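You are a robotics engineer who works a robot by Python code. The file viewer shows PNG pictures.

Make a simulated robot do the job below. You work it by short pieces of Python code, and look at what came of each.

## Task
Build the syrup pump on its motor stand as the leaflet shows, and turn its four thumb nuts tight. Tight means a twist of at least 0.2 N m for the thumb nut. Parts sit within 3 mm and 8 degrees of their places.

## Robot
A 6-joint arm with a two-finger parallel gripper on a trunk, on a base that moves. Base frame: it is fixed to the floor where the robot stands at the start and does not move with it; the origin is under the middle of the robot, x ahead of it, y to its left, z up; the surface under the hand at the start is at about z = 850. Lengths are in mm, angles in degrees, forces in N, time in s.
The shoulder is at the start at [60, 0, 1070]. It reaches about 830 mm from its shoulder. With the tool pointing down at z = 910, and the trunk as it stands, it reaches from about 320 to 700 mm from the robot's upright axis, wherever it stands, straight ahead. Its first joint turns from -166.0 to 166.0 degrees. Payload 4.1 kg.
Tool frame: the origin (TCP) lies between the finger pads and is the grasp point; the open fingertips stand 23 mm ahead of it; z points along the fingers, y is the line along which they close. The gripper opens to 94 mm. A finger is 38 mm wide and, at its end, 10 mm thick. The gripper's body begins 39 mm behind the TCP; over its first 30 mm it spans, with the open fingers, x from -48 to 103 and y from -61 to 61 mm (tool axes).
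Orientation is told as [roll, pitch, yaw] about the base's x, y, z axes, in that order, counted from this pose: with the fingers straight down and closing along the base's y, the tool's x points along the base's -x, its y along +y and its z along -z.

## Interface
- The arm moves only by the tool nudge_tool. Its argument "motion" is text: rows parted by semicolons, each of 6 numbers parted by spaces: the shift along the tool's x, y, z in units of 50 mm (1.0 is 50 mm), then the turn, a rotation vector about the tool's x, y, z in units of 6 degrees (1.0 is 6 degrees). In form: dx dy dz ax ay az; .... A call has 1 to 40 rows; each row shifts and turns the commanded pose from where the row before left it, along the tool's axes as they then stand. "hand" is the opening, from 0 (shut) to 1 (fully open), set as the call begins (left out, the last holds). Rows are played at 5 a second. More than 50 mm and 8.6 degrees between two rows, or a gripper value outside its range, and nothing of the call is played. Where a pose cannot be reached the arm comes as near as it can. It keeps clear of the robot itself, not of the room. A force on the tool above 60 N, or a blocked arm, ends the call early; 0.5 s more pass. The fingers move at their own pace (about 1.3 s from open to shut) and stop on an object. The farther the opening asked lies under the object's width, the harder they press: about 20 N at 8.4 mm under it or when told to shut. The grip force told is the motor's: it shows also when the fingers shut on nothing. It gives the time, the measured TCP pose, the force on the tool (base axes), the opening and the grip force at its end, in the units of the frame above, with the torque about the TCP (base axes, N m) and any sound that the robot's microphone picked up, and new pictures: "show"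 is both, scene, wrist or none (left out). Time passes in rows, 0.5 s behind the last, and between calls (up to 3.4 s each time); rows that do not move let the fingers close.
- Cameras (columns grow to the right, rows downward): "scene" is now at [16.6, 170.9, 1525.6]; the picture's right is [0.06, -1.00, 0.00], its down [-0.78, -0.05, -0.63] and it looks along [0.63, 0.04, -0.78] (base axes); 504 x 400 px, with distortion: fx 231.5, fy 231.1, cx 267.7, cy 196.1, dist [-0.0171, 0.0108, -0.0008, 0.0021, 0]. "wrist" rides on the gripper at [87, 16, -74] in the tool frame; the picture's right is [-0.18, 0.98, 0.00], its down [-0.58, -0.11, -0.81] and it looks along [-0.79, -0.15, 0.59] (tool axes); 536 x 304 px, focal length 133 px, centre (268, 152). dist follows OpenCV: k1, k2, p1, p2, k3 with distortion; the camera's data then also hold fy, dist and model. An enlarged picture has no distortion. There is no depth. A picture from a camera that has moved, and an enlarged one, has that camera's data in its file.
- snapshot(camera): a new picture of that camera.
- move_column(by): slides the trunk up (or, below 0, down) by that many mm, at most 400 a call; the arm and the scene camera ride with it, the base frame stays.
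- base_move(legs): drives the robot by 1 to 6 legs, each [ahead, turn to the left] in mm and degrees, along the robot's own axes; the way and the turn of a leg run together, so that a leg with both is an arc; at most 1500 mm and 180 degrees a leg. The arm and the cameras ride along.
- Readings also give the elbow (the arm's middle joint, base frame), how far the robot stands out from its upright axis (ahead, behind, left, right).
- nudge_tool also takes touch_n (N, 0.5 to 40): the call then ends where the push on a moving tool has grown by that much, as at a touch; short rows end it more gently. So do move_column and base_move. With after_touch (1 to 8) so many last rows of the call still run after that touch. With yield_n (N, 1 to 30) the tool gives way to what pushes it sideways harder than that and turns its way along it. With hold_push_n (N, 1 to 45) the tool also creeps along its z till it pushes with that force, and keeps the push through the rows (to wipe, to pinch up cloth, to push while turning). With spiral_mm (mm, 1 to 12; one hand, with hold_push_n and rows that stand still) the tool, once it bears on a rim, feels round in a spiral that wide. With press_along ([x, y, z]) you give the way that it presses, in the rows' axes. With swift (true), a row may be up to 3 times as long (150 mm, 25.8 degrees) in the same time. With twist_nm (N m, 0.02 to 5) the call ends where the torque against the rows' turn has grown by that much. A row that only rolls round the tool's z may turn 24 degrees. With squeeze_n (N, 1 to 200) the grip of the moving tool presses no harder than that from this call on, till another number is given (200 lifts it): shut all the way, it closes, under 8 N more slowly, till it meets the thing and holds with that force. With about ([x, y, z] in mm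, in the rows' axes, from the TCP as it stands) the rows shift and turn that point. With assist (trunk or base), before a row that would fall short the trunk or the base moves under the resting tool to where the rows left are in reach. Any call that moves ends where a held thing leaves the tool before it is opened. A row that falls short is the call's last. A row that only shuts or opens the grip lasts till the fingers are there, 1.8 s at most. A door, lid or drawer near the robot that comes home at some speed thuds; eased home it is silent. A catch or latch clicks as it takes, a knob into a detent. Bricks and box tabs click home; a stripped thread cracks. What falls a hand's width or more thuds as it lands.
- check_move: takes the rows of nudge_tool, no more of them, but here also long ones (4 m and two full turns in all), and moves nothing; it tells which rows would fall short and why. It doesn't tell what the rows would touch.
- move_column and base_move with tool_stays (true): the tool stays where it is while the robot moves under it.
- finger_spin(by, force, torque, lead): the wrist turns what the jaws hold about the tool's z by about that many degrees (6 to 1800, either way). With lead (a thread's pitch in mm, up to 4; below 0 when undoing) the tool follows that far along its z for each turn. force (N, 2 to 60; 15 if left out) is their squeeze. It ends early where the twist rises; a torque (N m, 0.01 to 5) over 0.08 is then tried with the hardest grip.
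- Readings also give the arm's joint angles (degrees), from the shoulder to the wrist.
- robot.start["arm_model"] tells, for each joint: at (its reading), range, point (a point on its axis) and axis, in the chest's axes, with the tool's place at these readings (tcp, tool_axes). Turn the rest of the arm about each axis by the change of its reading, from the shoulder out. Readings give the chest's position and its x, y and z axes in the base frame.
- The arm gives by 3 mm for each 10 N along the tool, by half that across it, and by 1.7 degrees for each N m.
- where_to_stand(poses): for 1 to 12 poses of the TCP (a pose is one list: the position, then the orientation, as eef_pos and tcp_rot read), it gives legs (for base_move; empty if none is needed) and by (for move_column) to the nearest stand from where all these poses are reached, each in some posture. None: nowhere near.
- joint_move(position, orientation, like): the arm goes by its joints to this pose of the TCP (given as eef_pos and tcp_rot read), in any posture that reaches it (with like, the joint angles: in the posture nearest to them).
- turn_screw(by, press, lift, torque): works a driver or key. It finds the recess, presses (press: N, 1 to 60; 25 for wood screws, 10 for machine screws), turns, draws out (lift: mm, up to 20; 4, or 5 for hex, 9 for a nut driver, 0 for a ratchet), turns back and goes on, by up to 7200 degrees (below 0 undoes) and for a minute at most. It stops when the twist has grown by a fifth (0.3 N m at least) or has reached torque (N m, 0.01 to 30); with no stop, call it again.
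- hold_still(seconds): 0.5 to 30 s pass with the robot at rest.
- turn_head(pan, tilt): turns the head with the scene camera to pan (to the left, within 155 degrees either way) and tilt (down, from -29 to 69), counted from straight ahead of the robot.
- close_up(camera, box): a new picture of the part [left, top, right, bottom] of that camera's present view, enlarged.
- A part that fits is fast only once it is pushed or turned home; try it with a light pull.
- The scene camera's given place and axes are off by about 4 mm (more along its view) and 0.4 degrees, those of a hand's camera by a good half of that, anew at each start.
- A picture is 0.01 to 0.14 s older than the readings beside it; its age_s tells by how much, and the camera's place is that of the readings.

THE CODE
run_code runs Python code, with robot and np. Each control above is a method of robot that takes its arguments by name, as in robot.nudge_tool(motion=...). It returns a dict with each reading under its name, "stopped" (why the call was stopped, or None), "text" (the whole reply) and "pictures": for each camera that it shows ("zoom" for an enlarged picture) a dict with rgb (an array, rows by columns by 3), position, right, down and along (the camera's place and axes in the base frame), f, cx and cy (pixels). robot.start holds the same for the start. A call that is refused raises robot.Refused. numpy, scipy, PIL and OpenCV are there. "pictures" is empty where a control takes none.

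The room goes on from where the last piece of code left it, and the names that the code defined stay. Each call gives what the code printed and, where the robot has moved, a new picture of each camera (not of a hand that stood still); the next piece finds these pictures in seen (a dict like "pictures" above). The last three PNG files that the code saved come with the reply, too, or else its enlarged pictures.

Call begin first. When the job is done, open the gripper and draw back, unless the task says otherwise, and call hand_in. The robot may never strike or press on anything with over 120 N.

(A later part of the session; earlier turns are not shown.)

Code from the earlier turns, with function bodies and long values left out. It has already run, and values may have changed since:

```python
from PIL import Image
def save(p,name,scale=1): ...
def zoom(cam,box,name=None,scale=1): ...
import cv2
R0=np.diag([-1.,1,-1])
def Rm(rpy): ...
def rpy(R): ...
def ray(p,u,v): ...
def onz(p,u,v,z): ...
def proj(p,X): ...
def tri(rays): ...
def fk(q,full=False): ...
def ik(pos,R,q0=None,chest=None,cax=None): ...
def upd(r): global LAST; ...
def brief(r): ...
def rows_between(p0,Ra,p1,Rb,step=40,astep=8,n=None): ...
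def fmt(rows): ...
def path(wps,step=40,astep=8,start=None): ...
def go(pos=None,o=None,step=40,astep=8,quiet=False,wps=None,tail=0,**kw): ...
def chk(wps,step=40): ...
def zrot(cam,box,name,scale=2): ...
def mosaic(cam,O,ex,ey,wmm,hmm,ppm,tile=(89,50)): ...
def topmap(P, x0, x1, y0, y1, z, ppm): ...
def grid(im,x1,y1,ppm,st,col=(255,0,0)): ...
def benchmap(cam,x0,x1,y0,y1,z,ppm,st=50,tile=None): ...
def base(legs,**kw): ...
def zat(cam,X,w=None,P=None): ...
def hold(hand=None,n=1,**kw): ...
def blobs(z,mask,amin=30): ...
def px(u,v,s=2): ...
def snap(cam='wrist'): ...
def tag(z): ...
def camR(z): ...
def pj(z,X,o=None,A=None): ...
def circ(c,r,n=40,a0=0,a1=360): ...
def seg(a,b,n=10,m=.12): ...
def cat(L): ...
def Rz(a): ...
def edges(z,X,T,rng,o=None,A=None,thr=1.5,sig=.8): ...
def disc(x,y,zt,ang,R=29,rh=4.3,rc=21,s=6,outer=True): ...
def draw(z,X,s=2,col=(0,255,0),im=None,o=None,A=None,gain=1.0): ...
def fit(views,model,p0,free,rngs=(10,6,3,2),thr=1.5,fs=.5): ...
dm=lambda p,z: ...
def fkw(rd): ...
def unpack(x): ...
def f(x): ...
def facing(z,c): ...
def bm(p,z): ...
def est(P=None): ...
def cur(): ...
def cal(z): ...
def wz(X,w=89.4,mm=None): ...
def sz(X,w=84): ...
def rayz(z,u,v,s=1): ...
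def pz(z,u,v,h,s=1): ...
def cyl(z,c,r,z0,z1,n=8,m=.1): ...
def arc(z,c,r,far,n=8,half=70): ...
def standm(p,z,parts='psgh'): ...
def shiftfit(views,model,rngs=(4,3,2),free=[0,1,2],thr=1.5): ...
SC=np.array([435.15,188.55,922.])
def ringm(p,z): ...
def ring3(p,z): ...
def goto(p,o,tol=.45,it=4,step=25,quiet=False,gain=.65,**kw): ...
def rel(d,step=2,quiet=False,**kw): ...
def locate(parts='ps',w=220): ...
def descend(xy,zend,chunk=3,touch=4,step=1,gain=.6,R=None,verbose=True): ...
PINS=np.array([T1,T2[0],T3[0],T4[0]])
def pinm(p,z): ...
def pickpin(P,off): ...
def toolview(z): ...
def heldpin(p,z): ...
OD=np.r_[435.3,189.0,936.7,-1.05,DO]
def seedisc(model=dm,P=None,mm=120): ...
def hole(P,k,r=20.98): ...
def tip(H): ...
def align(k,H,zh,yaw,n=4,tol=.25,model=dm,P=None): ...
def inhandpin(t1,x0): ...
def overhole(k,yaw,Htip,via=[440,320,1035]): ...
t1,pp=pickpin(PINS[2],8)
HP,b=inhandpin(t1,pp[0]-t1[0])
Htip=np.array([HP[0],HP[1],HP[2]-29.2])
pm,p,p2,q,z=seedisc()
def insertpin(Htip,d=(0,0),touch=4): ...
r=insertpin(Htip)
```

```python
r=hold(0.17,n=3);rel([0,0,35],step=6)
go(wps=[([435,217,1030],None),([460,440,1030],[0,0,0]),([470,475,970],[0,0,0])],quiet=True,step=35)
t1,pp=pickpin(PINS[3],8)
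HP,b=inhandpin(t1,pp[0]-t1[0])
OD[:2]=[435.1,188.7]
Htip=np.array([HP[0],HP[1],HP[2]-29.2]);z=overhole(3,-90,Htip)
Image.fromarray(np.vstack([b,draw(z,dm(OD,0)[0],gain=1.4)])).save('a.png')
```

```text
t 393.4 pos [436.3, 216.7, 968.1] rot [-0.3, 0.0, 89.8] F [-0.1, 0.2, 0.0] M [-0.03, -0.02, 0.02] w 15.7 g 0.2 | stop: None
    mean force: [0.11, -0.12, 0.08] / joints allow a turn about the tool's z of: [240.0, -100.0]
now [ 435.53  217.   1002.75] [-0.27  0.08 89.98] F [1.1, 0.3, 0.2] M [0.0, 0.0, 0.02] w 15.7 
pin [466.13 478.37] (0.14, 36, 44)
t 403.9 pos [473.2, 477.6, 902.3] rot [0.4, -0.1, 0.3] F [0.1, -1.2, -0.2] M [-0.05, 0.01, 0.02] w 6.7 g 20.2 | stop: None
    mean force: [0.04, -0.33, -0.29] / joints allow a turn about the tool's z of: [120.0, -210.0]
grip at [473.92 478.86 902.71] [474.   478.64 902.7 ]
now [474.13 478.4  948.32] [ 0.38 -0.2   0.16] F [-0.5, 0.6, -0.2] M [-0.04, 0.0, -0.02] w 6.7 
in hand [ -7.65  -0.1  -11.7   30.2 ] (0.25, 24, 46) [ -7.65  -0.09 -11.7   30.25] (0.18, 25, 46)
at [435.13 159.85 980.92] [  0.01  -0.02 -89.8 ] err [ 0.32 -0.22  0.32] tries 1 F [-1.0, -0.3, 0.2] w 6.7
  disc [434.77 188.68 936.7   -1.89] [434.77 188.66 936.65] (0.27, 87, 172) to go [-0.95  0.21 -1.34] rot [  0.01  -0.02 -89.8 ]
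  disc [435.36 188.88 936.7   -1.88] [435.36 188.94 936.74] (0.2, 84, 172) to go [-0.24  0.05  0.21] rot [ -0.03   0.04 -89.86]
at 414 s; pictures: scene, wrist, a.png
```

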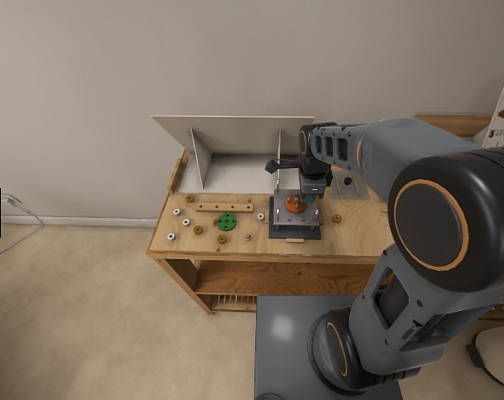

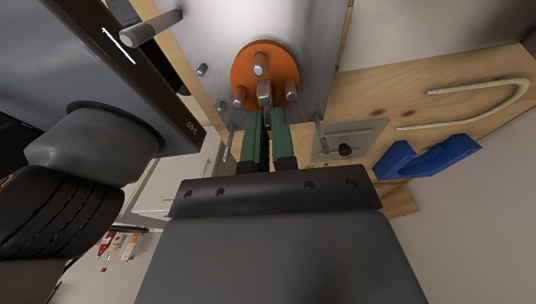

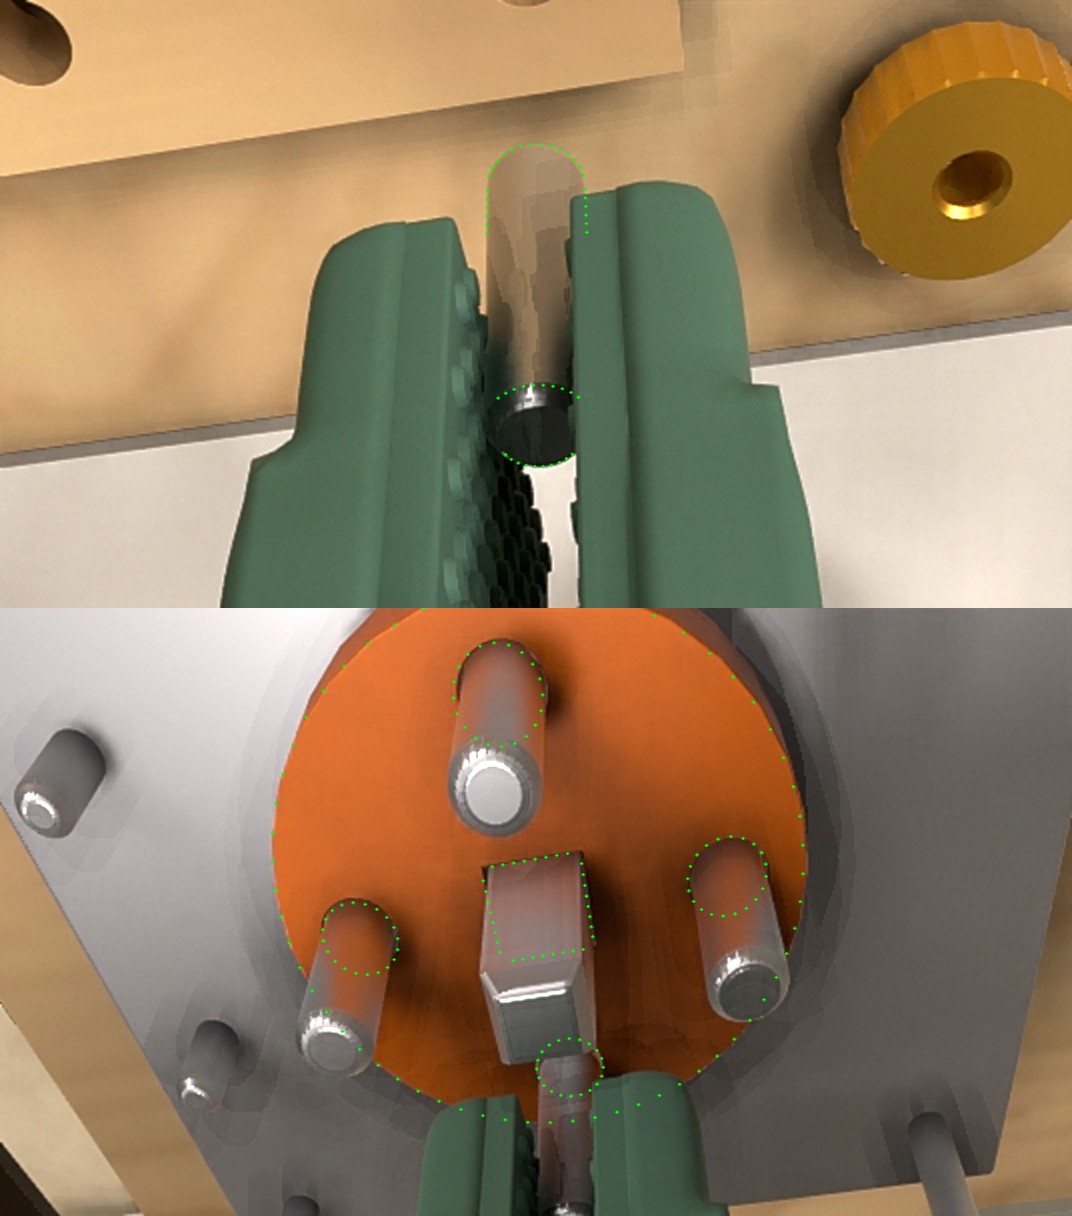

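```python
r=insertpin(Htip)
if tip(Htip)[2]<929.3:
    r=hold(0.17,n=3);rel([0,0,45],step=6)
    go([432,188,1012],[0,0,-45],quiet=True,tail=1)
    z=wz(SC+[0,0,25],mm=120);Image.fromarray(draw(z,np.zeros((0,3)),gain=1.3)).save('a.png')
```

```text
t 417.1 pos [435.8, 159.2, 976.1] rot [-0.1, 0.0, -89.8] F [0.4, 0.8, -0.1] M [-0.01, 0.0, 0.0] w 6.7 g 20.2 | stop: stopped in row 12: the force on the tool changed by as much as was asked; the commanded pose now lies on the row's line, as far along as the tool got
    joints allow a turn about the tool's z of: [70.0, -270.0] / stopped in row 12: the force on the tool changed by as much as was asked; the commanded pose now lies on the row's line, as far along as the tool got
tip [434.24 167.55 934.65] F [0.4, 0.8, -0.1]
at 417 s; pictures: scene, wrist
```

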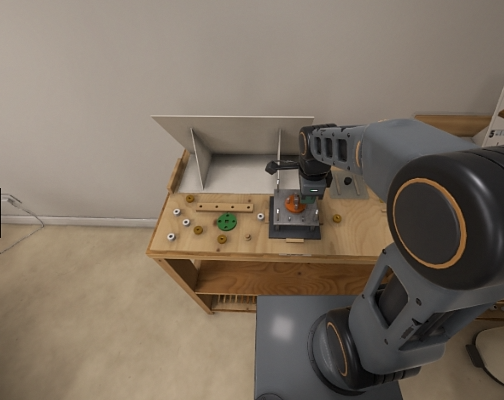

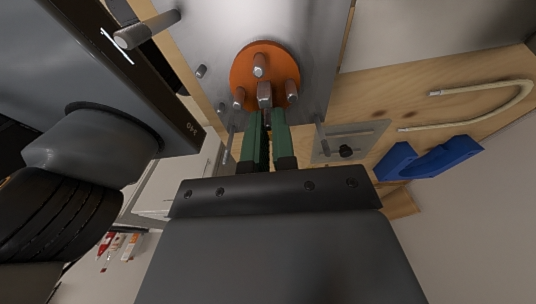

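```python
pm,p,p2,q,z=seedisc();print(p[:4],p2[:4],q,hole(pm,3)-tip(Htip))
wb=wz(est()[0]+[0,8,-26]);tv=toolview(wb)
print(fit([tv],heldpin,HP,[1,2],rngs=(6,4,2),thr=1.))
Image.fromarray(np.vstack([draw(z,dm(p2,0)[0],gain=1.3),draw(tv,heldpin(HP,tv)[0],gain=1.6)])).save('a.png')
```

```text
[435.03 189.3  936.7   -1.73] [435.01 189.21 936.47  -1.68] (0.24, 77, 172) [0.15 0.74 1.93]
(array([ -7.65,  -0.15, -11.67,  30.2 ]), (0.29, 18, 46))
at 417 s; pictures: a.png
```

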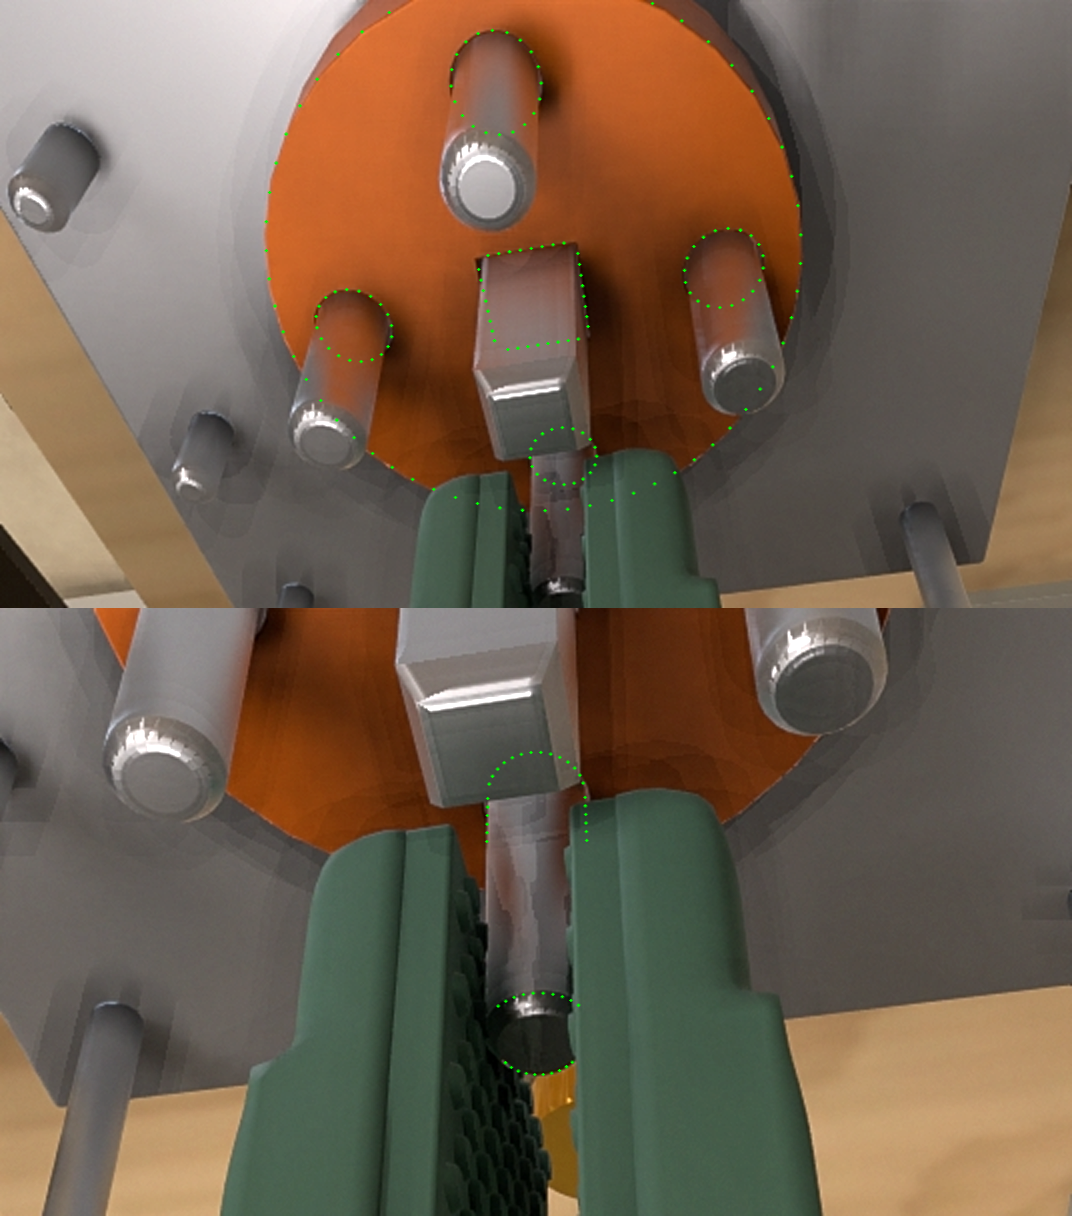

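```python
rel([0.1,0.7,0.3],step=.5,tail=1)
pm,p,p2,q,z=seedisc();print(p[:4],p2[:4],q,hole(pm,3)-tip(Htip))
r=insertpin(Htip)
if tip(Htip)[2]<929.3:
    r=hold(0.17,n=3);rel([0,0,45],step=6)
    go([432,188,1012],[0,0,-45],quiet=True,tail=1)
    z=wz(SC+[0,0,25],mm=120);Image.fromarray(draw(z,np.zeros((0,3)),gain=1.3)).save('a.png')
```

```text
now [434.63 160.24 976.07] [ -0.13  -0.09 -89.85] F [0.9, -1.2, 0.1] M [-0.01, 0.01, 0.0] w 6.7 
[435.14 189.25 936.7   -1.69] [435.14 189.28 936.78  -1.68] (0.3, 82, 172) [0.1  0.46 1.58]
t 419.4 pos [434.5, 159.7, 975.7] rot [0.0, -0.1, -89.8] F [0.9, -0.5, 0.9] M [0.01, 0.01, 0.03] w 6.7 g 19.6 | stop: stopped in row 6: the force on the tool changed by as much as was asked; the commanded pose now lies on the row's line, as far along as the tool got
    joints allow a turn about the tool's z of: [70.0, -270.0] / stopped in row 6: the force on the tool changed by as much as was asked; the commanded pose now lies on the row's line, as far along as the tool got
tip [434.02 167.49 934.67] F [0.9, -0.5, 0.9]
at 419 s; pictures: scene, wrist, 759_zoom.png
```

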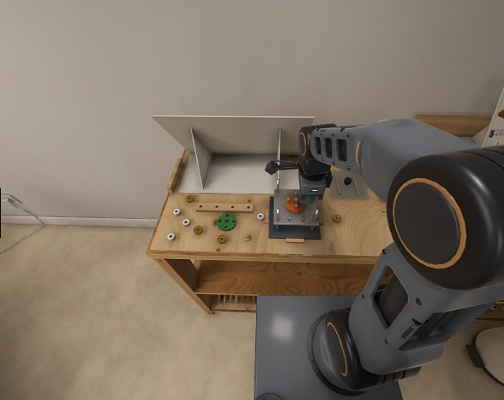

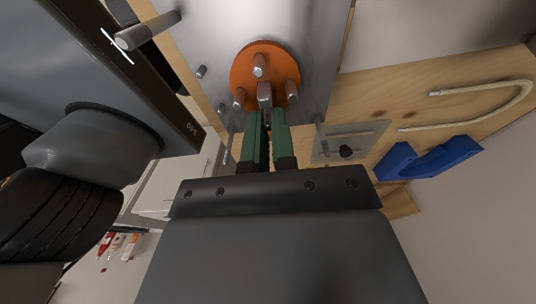

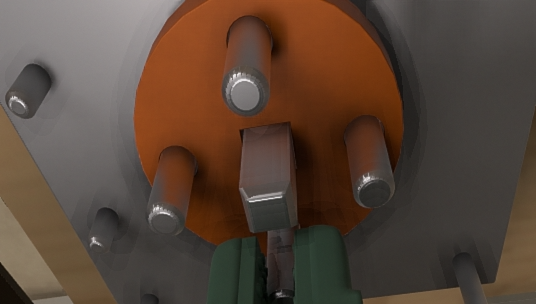

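```python
rel([0,0.7,3.5],step=1,tail=1)
e,z=align(3,Htip,1,-90,tol=.2,n=5)
r=insertpin(Htip)
if tip(Htip)[2]<929.3:
    r=hold(0.17,n=3);rel([0,0,45],step=6)
    go([432,188,1012],[0,0,-45],quiet=True,tail=1)
    z=wz(SC+[0,0,25],mm=120);Image.fromarray(draw(z,np.zeros((0,3)),gain=1.3)).save('a.png')
```

```text
now [434.49 161.78 979.26] [ -0.     0.07 -89.85] F [-0.4, -0.3, -0.4] M [0.0, 0.02, 0.02] w 6.7 
  disc [435.12 189.45 936.7   -1.33] [435.11 189.42 936.6 ] (0.38, 82, 172) to go [ 0.25 -1.02 -0.72] rot [ -0.     0.07 -89.85]
  disc [435.26 189.54 936.7   -1.08] [435.25 189.49 936.57] (0.26, 80, 172) to go [-0.05 -0.38  0.1 ] rot [ -0.1   -0.07 -89.79]
  disc [435.28 189.53 936.7   -1.16] [435.28 189.5  936.62] (0.28, 80, 172) to go [-0.12 -0.36  0.17] rot [ -0.11  -0.07 -89.78]
  disc [434.91 189.21 936.7   -1.31] [434.91 189.19 936.65] (0.25, 88, 172) to go [-0.17  0.51  0.25] rot [  0.     0.06 -89.83]
  disc [435.05 189.06 936.7   -1.21] [435.04 189.04 936.61] (0.26, 78, 172) to go [-0.14 -0.1  -0.23] rot [ -0.06  -0.11 -89.84]
t 425.6 pos [435.4, 159.0, 975.8] rot [-0.1, 0.0, -89.9] F [-0.5, -1.1, -0.1] M [-0.03, 0.01, 0.01] w 6.7 g 20.1 | stop: stopped in row 11: the force on the tool changed by as much as was asked; the commanded pose now lies on the row's line, as far along as the tool got
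    joints allow a turn about the tool's z of: [70.0, -270.0] / stopped in row 11: the force on the tool changed by as much as was asked; the commanded pose now lies on the row's line, as far along as the tool got
tip [434.31 168.12 934.92] F [-0.5, -1.1, -0.1]
at 426 s; pictures: scene, wrist, 774_zoom.png, 778_zoom.png, 782_zoom.png
```

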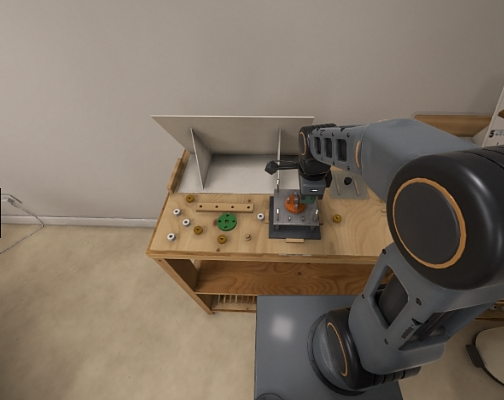

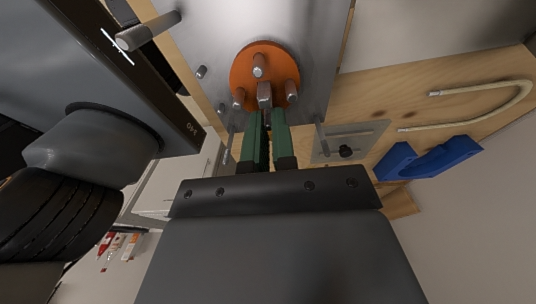

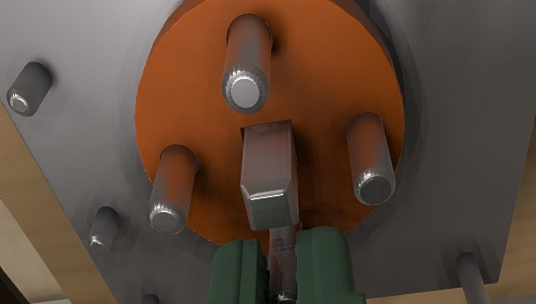

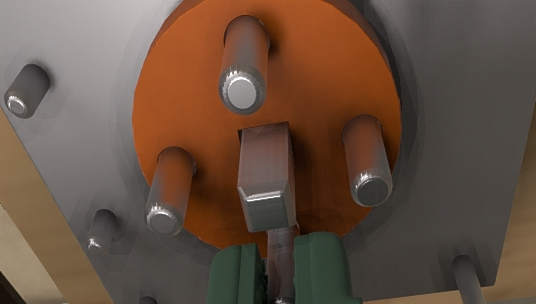

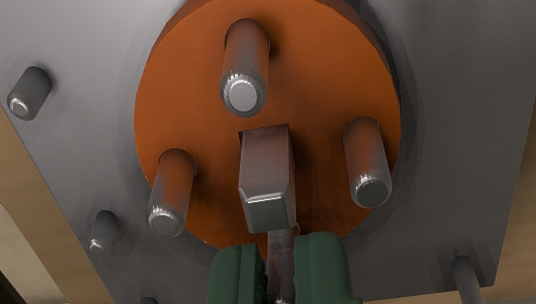

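```python
s0=sz(hole(OD,3)+[0,0,5])
rel([0,0,4],step=1,tail=1)
pm,p,p2,q,z=seedisc();print(p[:4],p2[:4],q,hole(pm,3)-tip(Htip))
w=wz(hole(OD,3));s=sz(hole(OD,3)+[0,0,5])
im=draw(w,np.vstack([circ(hole(pm,3),4.29,24)[0]]),4,gain=1.8);im=draw(w,circ(tip(Htip),4,24)[0],4,(255,255,0),im)
Image.fromarray(im[300:1000,700:1450]).save('a.png')
Image.fromarray(np.hstack([cv2.resize(k['rgb'][120:280,150:350],None,fx=4,fy=4,interpolation=cv2.INTER_CUBIC) for k in (s0,s)])).save('b.png')
```

```text
now [434.75 161.16 979.56] [ -0.07  -0.02 -89.83] F [-0.2, 0.0, 0.6] M [0.01, 0.01, 0.01] w 6.7 
[435.06 189.49 936.7   -1.11] [435.09 189.54 936.83  -1.09] (0.37, 87, 172) [ 0.09 -0.27 -1.89]
at 427 s; pictures: scene, wrist, a.png, b.png
```

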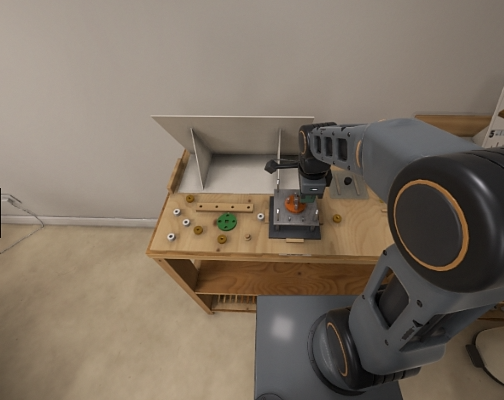

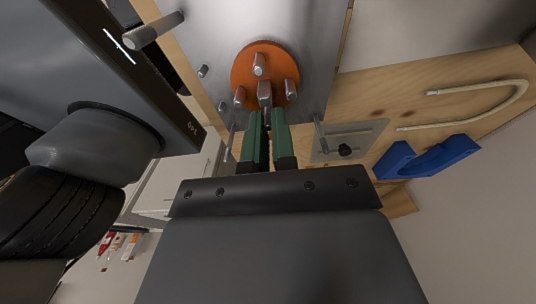

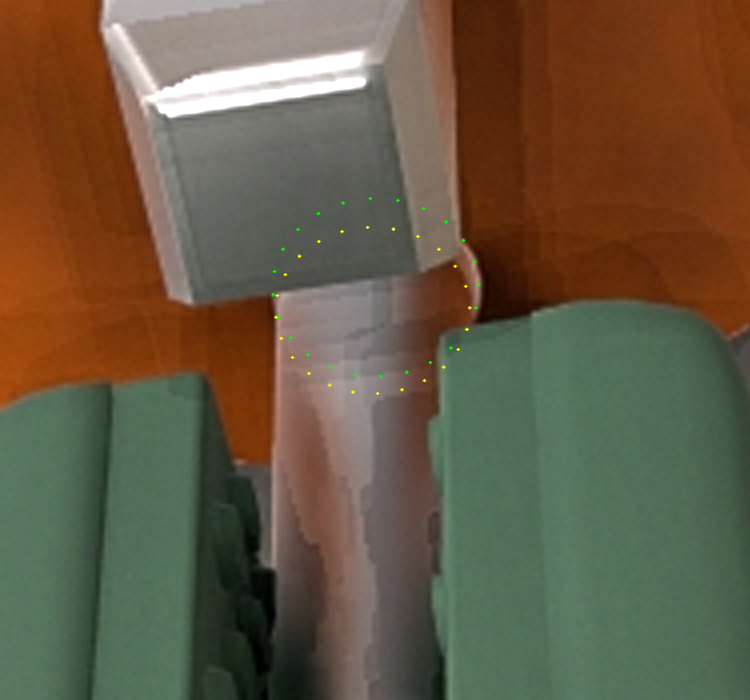

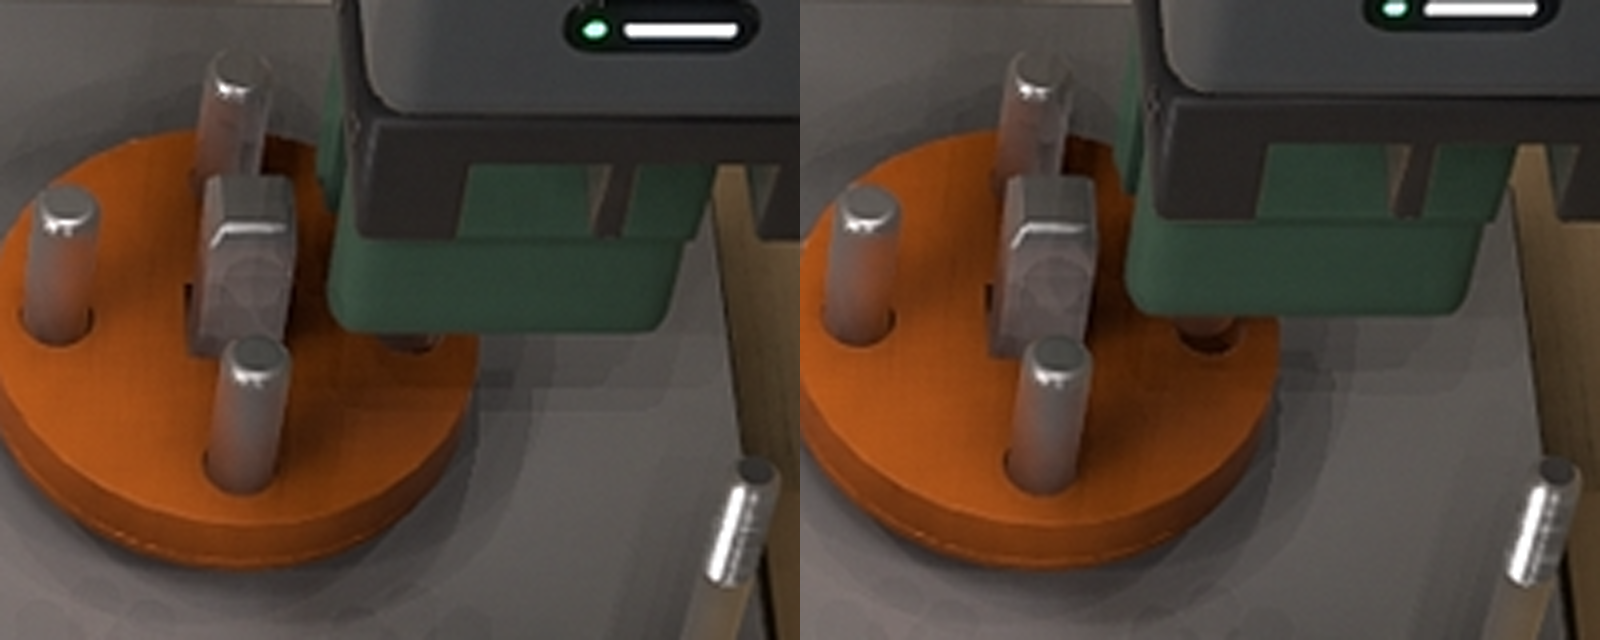

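```python
Htip=np.array([HP[0]-0.8,HP[1],HP[2]-29.2+1.2])
e,z=align(3,Htip,1.5,-90,tol=.25,n=4)
s=sz(hole(OD,3)+[0,0,5])
r=rel([0,0,-11],step=.5,touch_n=4,quiet=True);print('tip',tip(Htip),'F',r['wrist_force'])
s1=sz(hole(OD,3)+[0,0,5])
Image.fromarray(np.hstack([cv2.resize(k['rgb'][120:280,150:350],None,fx=4,fy=4,interpolation=cv2.INTER_CUBIC) for k in (s,s1)])).save('b.png')
```

```text
disc [435.08 189.47 936.7   -1.16] [435.07 189.5  936.78] (0.42, 86, 172) to go [ 0.08 -1.09 -1.62] rot [ -0.07  -0.02 -89.83]
  disc [435.17 189.11 936.7   -1.2 ] [435.15 189.03 936.48] (0.4, 88, 172) to go [ 0.1  -0.02 -0.32] rot [  0.02  -0.03 -89.8 ]
t 432.4 pos [434.5, 159.9, 968.7] rot [0.0, -0.1, -89.9] F [0.8, -0.5, 0.8] M [0.01, 0.0, 0.0] w 6.7 g 20.0 | stop: stopped in row 22: the force on the tool changed by as much as was asked; the commanded pose now lies on the row's line, as far along as the tool got
    joints allow a turn about the tool's z of: [70.0, -270.0] / stopped in row 22: the force on the tool changed by as much as was asked; the commanded pose now lies on the row's line, as far along as the tool got
tip [434.23 168.39 929.24] F [0.8, -0.5, 0.8]
at 432 s; pictures: scene, wrist, b.png
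```

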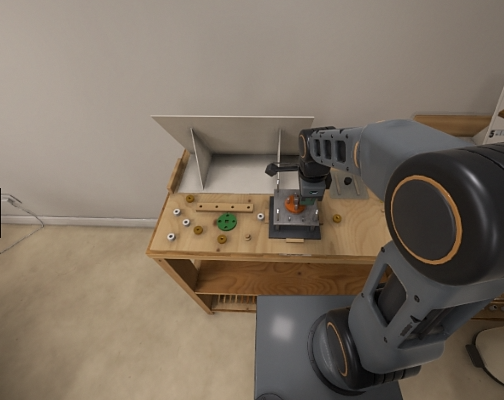

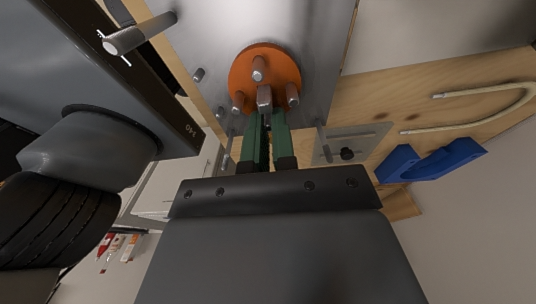

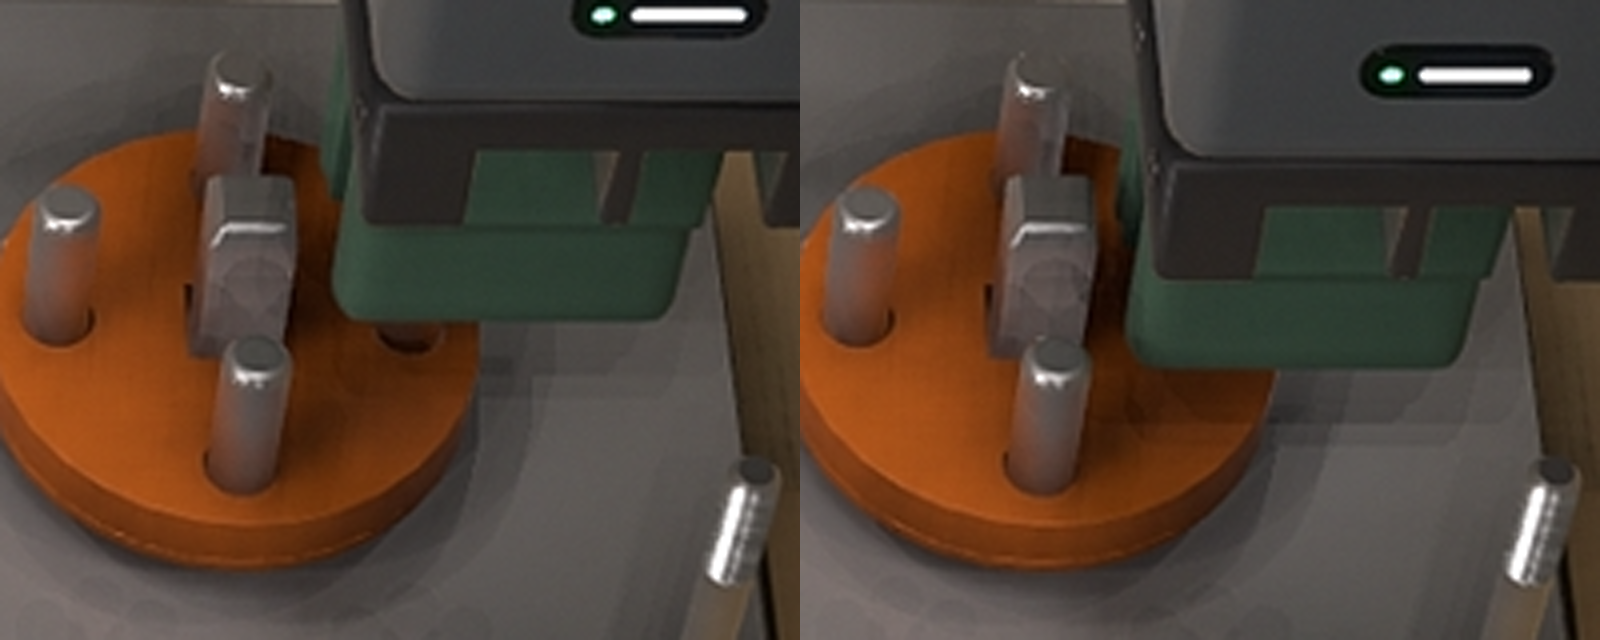

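```python
r=hold(0.17,n=3);rel([0,0,45],step=6,hand=0.17)
def topsviews(yaws=(-45,45),zt=1012,hand=None):
    out=[]
    for y in yaws:
        kw={} if hand is None else dict(hand=hand)
        go(SC+Rz(y)@[10,0,0]+[0,0,zt-922],[0,0,y],quiet=True,tail=2,**kw)
        d,q,_=locate();z=wz(SC+[0,0,28],mm=115);z['o']=z['o']+d;out.append(z);print(d,q)
    return out
PV=topsviews(hand=0.6)
def standpin(p,z):
    x,y,zt,bx,by=p
    c=np.array([x,y,zt]);b=np.array([bx,by,936.6]);X,T=cyl(z,[x,y],4,940,zt-2,10);X=X+(b-c)*[1,1,0]*((zt-X[:,2])/(zt-936.6))[:,None]
    return cat([(X,T),arc(z,c,3.0,True,10,70),arc(z,b,4.2,False,8,60)])
ims=[draw(z,np.zeros((0,3)),gain=1.3) for z in PV];PT=[]
for k in range(4):
    h=hole(OD,k);p,q=fit(PV,standpin,[h[0],h[1],957.5,h[0],h[1]],[0,1,2,3,4],rngs=(7,4,2));print(k,p,q,p[:2]-h[:2]);PT.append(p)
    ims=[draw(z,standpin(p,z)[0],im=im) for z,im in zip(PV,ims)]
Image.fromarray(np.vstack(ims)).save('a.png')
```

```text
t 433.6 pos [434.5, 160.0, 968.7] rot [0.0, 0.0, -89.8] F [0.7, -0.6, -0.5] M [0.01, 0.02, -0.04] w 15.8 g 0.2 | stop: None
    mean force: [-0.01, 0.11, 0.32] / joints allow a turn about the tool's z of: [70.0, -270.0]
now [ 434.6   160.61 1014.22] [  0.03   0.02 -89.76] F [0.2, -0.3, -0.1] M [-0.02, 0.0, 0.04] w 15.8 
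[ 0.57 -0.05 -0.19] (0.13, 119, 208)
[ 0.28 -0.01 -0.24] (0.31, 131, 208)
0 [455.73 188.75 958.75 455.79 188.84] (0.27, 57, 76) [-0.35  0.44]
1 [435.53 210.36 959.71 435.29 210.24] (0.32, 60, 76) [0.04 0.68]
2 [413.7  189.69 959.72 413.67 189.53] (0.32, 52, 76) [-0.42  0.6 ]
3 [434.44 168.32 959.28 434.39 168.31] (0.24, 54, 76) [-0.27  0.6 ]
at 440 s; pictures: scene, wrist, a.png
```

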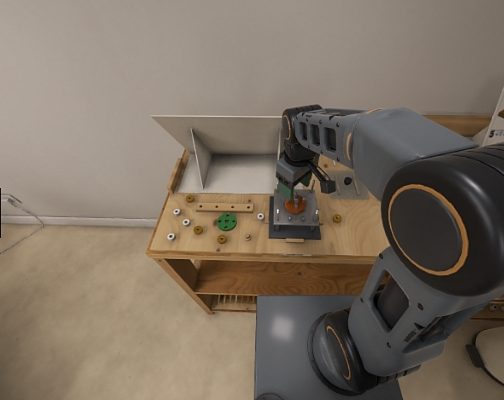

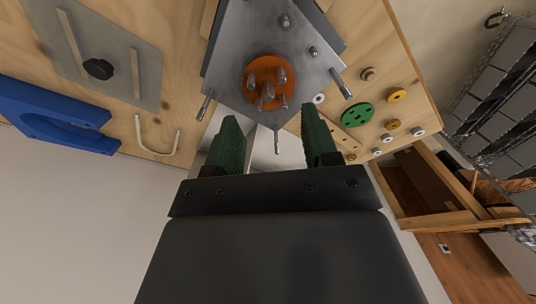

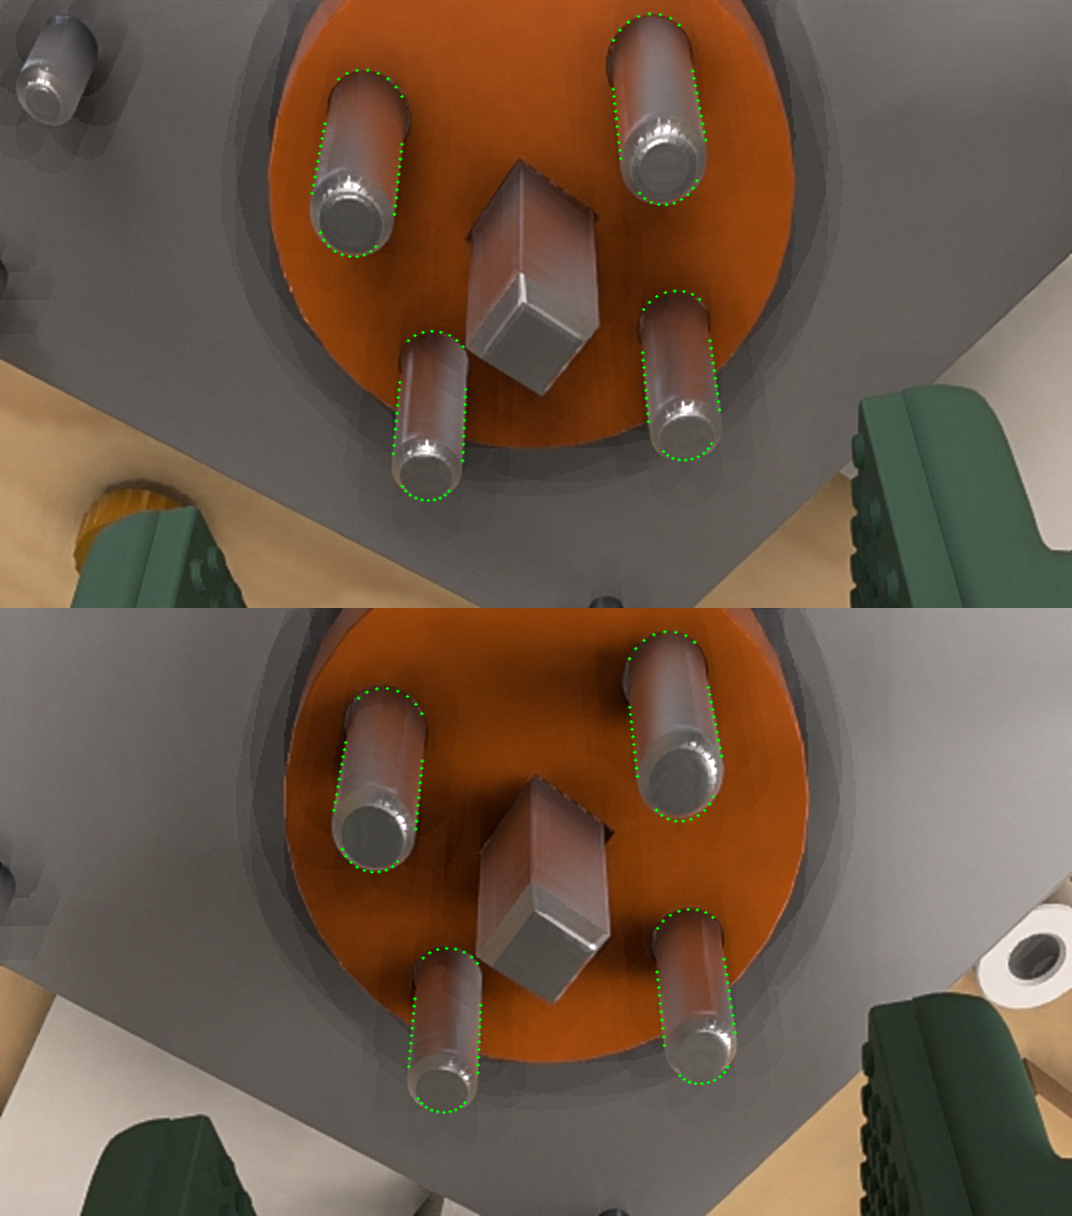

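```python
PT=np.array(PT)
go(wps=[([435,200,1030],[0,0,0]),([432,310,1025],[0,0,-90]),([432,305,950],[0,0,-90])],quiet=True,step=30,hand=0.34,tail=1)
ra=wz([432,290,870],mm=150);ra2=wz([432,290,870])
go([430,315,975],[0,0,-30],quiet=True,tail=1);rb=wz([432,290,870]);rb2=wz([432,290,870],mm=150)
Image.fromarray(np.vstack([draw(ra,np.zeros((0,3))),draw(rb2,np.zeros((0,3)))])).save('a.png')
```

```text
at 447 s; pictures: scene, wrist, a.png
```

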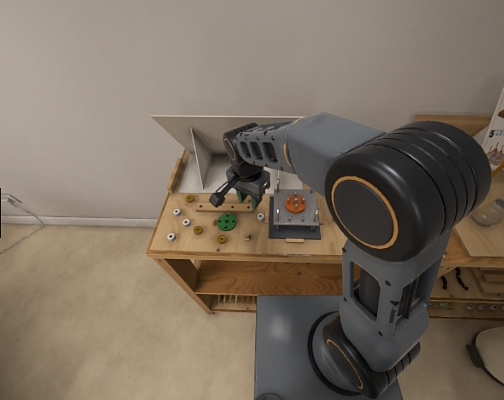

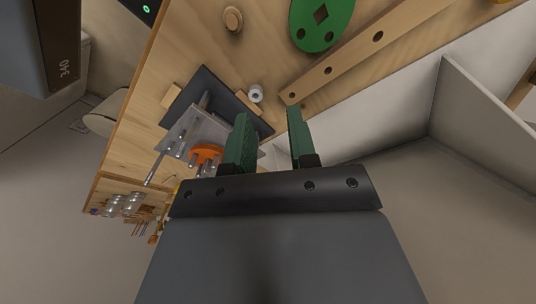

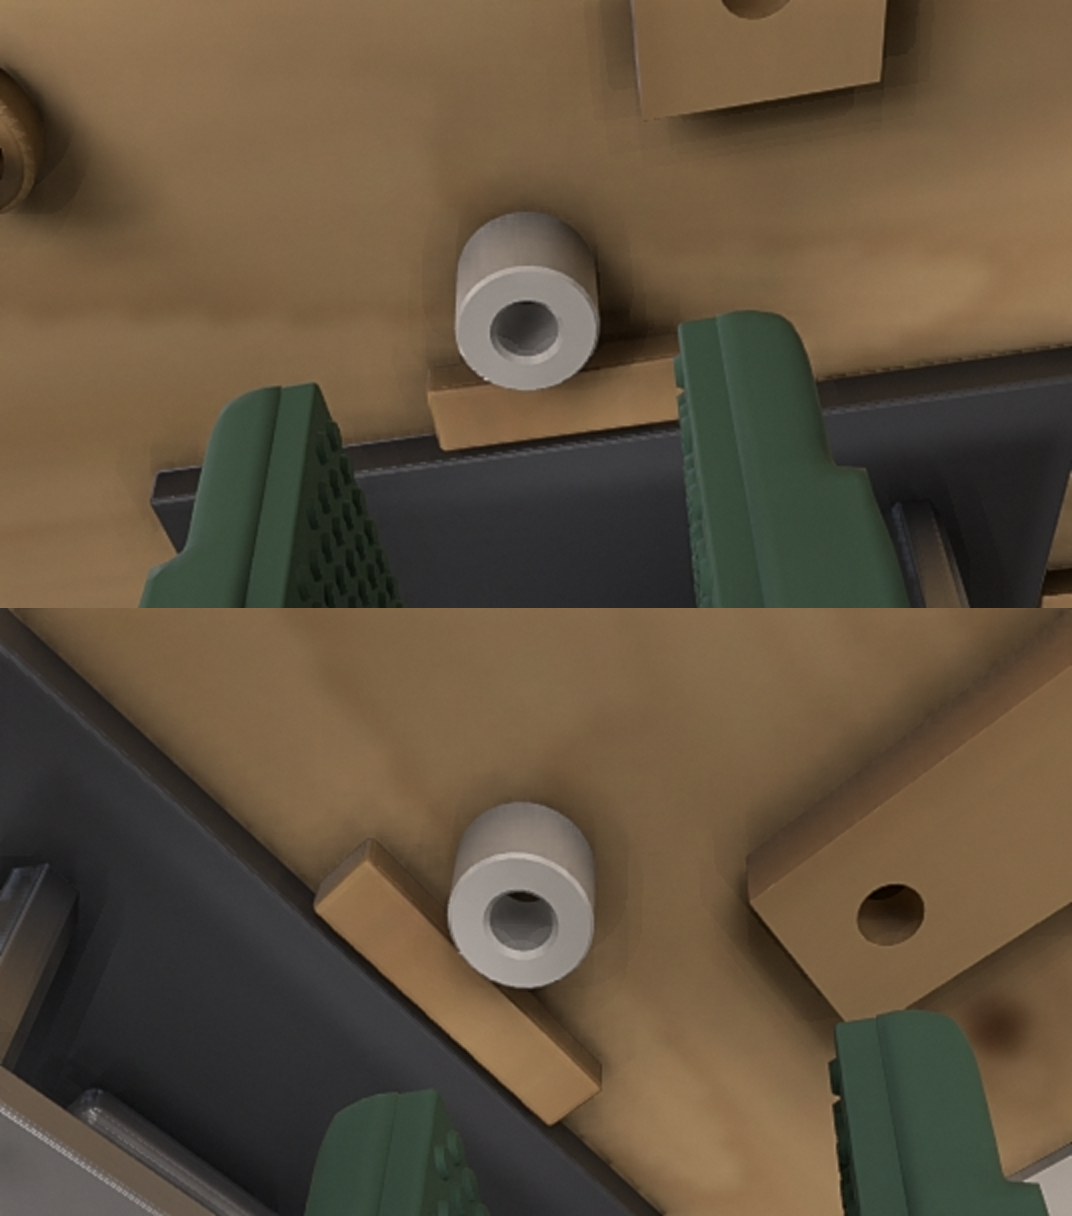

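```python
c0=tri([rayz(ra,526,331,2),rayz(rb2,521,923-608,2)]);print(c0)
def rollm(p,z):
    x,y,zt,R,r,zb=p
    return cat([arc(z,[x,y,zt],R,True,24,75),arc(z,[x,y,zt],r,False,14,70),arc(z,[x,y,zb],R,False,20,65),cyl(z,[x,y],R,zb+1,zt-1,6)])
p,q=fit([ra2,rb],rollm,[*c0[0],10,5,862.5],[0,1,2,3,4,5],rngs=(6,4,2));print(p,q);RP=p.copy()
print('cleat top corner',tri([rayz(ra,428,393,2),rayz(rb2,368,848-608,2)]),'far',pz(rb2,600,1087-608,870,2))
print('rack corner',tri([rayz(ra,645,120,2),rayz(rb2,750,902-608,2)]))
Image.fromarray(np.vstack([draw(z,rollm(p,z)[0]) for z in (ra2,rb)])).save('a.png')
```

```text
(array([429.98, 289.77, 875.54]), [0.09, 0.09])
[430.01 289.7  875.5    9.89   4.72 862.2 ] (0.36, 109, 140)
cleat top corner (array([412.11, 277.11, 867.4 ]), [0.93, 0.93]) far [460.19 276.92 870.  ]
rack corner (array([449.1 , 314.75, 873.58]), [0.13, 0.13])
at 447 s; pictures: a.png
```

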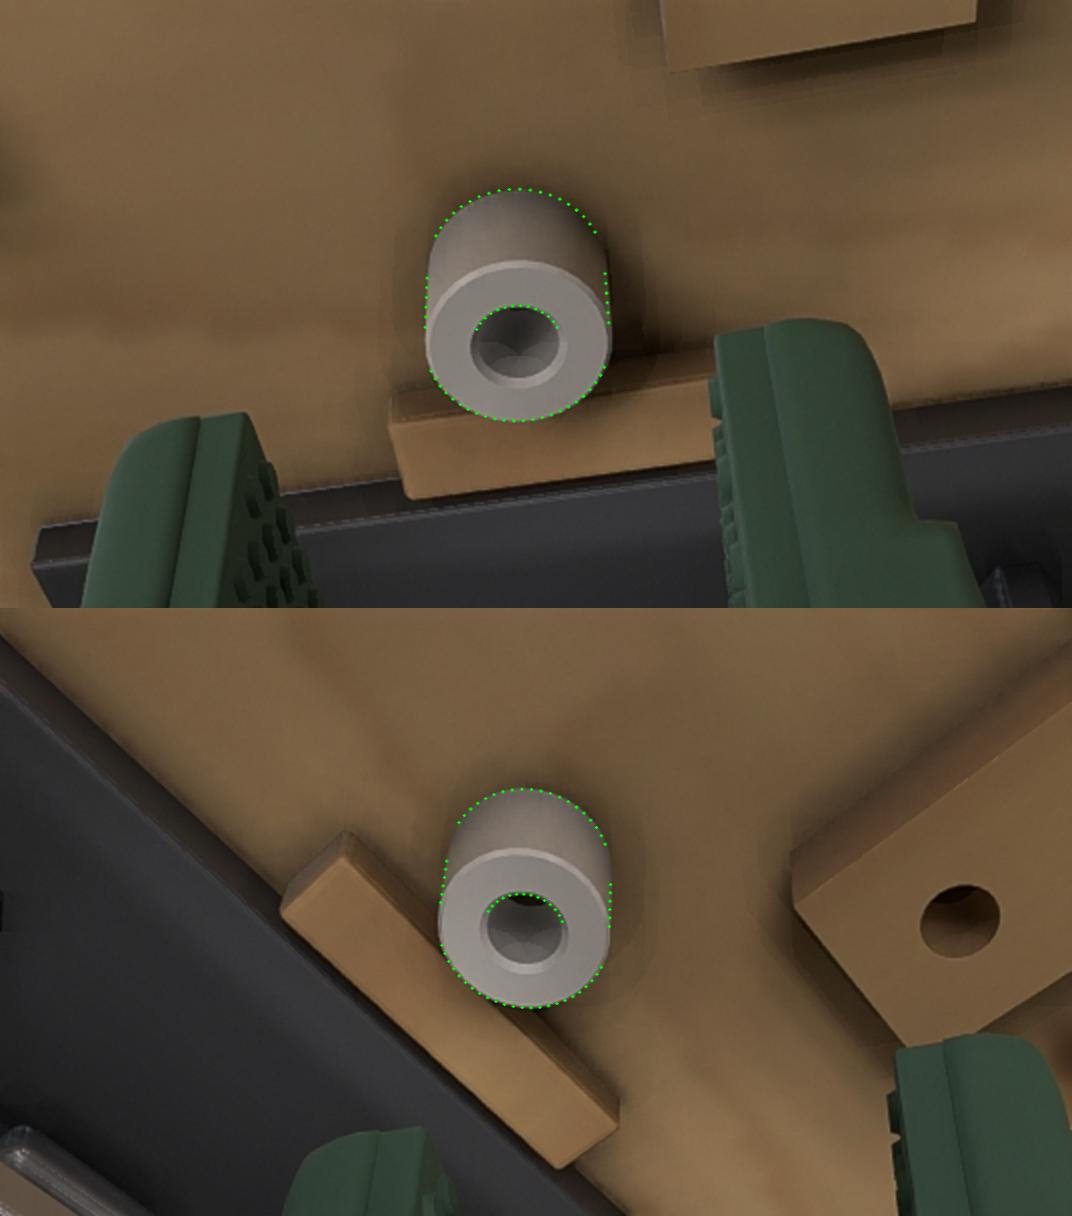

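```python
RD=[9.89,4.72]
def rollfit(z,c,free=[0,1],rngs=(7,4,2)):
    m=lambda p,z:rollm([p[0],p[1],p[2],*RD,p[2]-13.3],z)
    p,q=fit([z],m,c,free,rngs);return p,q,m(p,z)[0]
def pickroll(c,yaw,hx,ztcp=890.5,hand=0.31):
    R=Rm([0,0,yaw]);o=Rz(yaw)@[-hx,0,0]
    goto([c[0]+o[0],c[1]+o[1],925],R,hand=hand,it=1,quiet=True)
    z=wz([c[0],c[1],870]);p,q,_=rollfit(z,[c[0],c[1],875.5]);print('roller',p,q)
    r=descend(p[:2]+o[:2],ztcp,chunk=11,step=2.5,verbose=False)
    if r['stopped']: return None
    t0=est()[0];r=hold(0,squeeze_n=15,n=2);t1=est()[0];print('grip at',t0,t1)
    rel([0,0,45],step=8,quiet=True)
    tv=toolview(wz(est()[0]+Rz(yaw)@[hx,0,-20]));zt=875.5-(t0[2]+t1[2])/2
    p,q,X=rollfit(tv,[hx,0,zt]);p2,q2,_=rollfit(tv,p,[0,1,2],(2,2));print('in hand',p,q,p2,q2)
    return p,draw(tv,X,gain=1.6)
HR,b=pickroll([430,289.7],-100,7,892.8,0.29);Image.fromarray(b).save('a.png')
```

```text
roller [429.85 289.32 875.5 ] (0.19, 52, 70)
t 454.5 pos [430.9, 295.2, 892.2] rot [-0.2, -0.1, -100.2] F [-0.3, 0.2, -0.1] M [0.02, -0.04, -0.03] w 19.0 g 14.0 | stop: None
    mean force: [-0.41, 0.06, 0.11] / joints allow a turn about the tool's z of: [40.0, -300.0]
grip at [430.84 296.56 893.26] [430.81 296.45 893.2 ]
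in hand [  7.35  -0.02 -17.73] (0.43, 43, 70) [  7.81  -0.11 -18.21] (0.34, 45, 70)
at 456 s; pictures: scene, wrist, a.png
```

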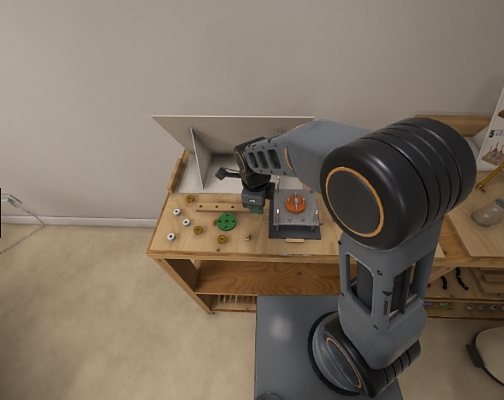

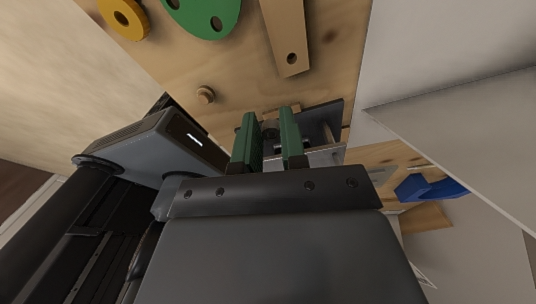

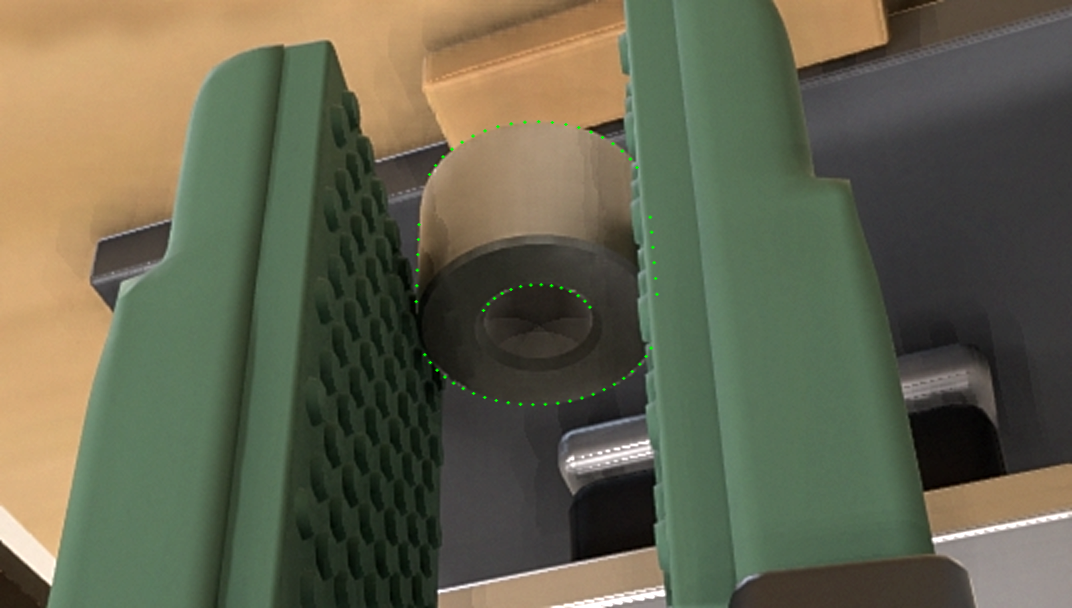

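```python
def putroll(k,yaw,HR):
    R=Rm([0,0,yaw]);H=np.array([HR[0],HR[1],HR[2]-13.5]);tg=PT[k,:3]-R@R0@H;tg[2]=959.3-H[2]
    t=est()[0]
    go(wps=[([min(t[0],450),t[1],1030],None),([tg[0],tg[1],1030],R)],quiet=True,step=35)
    goto(tg+[0,0,8],R,step=10,it=2,quiet=True)
    d,q,_=locate();print('loc',d,q)
    tg[:2]-=.5*d[:2]
    r=descend(tg,tg[2]-7,chunk=3.5,touch=3.5,R=R)
    if r['stopped']: return False
    r=descend(tg,936.6-H[2]-2,chunk=9,step=.9,touch=3.5)
    zb=tip(H)[2];print('roller bottom',zb)
    if zb>938.5: return False
    hold(0.27,n=2);rel([0,0,45],step=6,quiet=True)
    return True
ok=putroll(2,0,HR);print(ok)
z=wz(SC+[0,0,28],mm=130);Image.fromarray(draw(z,np.zeros((0,3)),gain=1.3)).save('a.png')
```

```text
loc [ 0.19  0.25 -0.35] (0.3, 117, 208)
z 994.8 exy [ 1.07 -0.29] F [0.2, -0.7, 0.4] M [0.01, 0.0, -0.02] w 19.0  
z 991.6 exy [-0.27  0.04] F [0.5, 0.2, -0.9] M [0.01, 0.01, -0.04] w 19.0  
z 987.8 exy [0.01 0.09] F [0.1, 0.7, 0.6] M [0.03, 0.0, 0.02] w 19.0  
z 983.6 exy [-0.23 -0.09] F [-0.7, 0.3, -0.2] M [0.03, 0.03, -0.02] w 19.0  
z 976.1 exy [-0.46  0.41] F [0.0, 0.2, -0.9] M [0.01, -0.02, 0.01] w 19.0  
z 968.2 exy [-0.6  -0.02] F [-0.2, -0.1, 1.2] M [-0.02, 0.03, -0.05] w 19.0 STOP stopped in row 11: the force on the tool changed by as much  
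roller bottom 936.9894040384088
t 472.5 pos [405.6, 188.4, 967.4] rot [-0.1, -0.1, 0.0] F [0.2, 0.9, 0.0] M [-0.02, -0.02, -0.01] w 25.2 g 0.0 | stop: None
    mean force: [0.08, -0.06, -0.02] / joints allow a turn about the tool's z of: [150.0, -190.0]
True
at 475 s; pictures: scene, wrist, a.png
```

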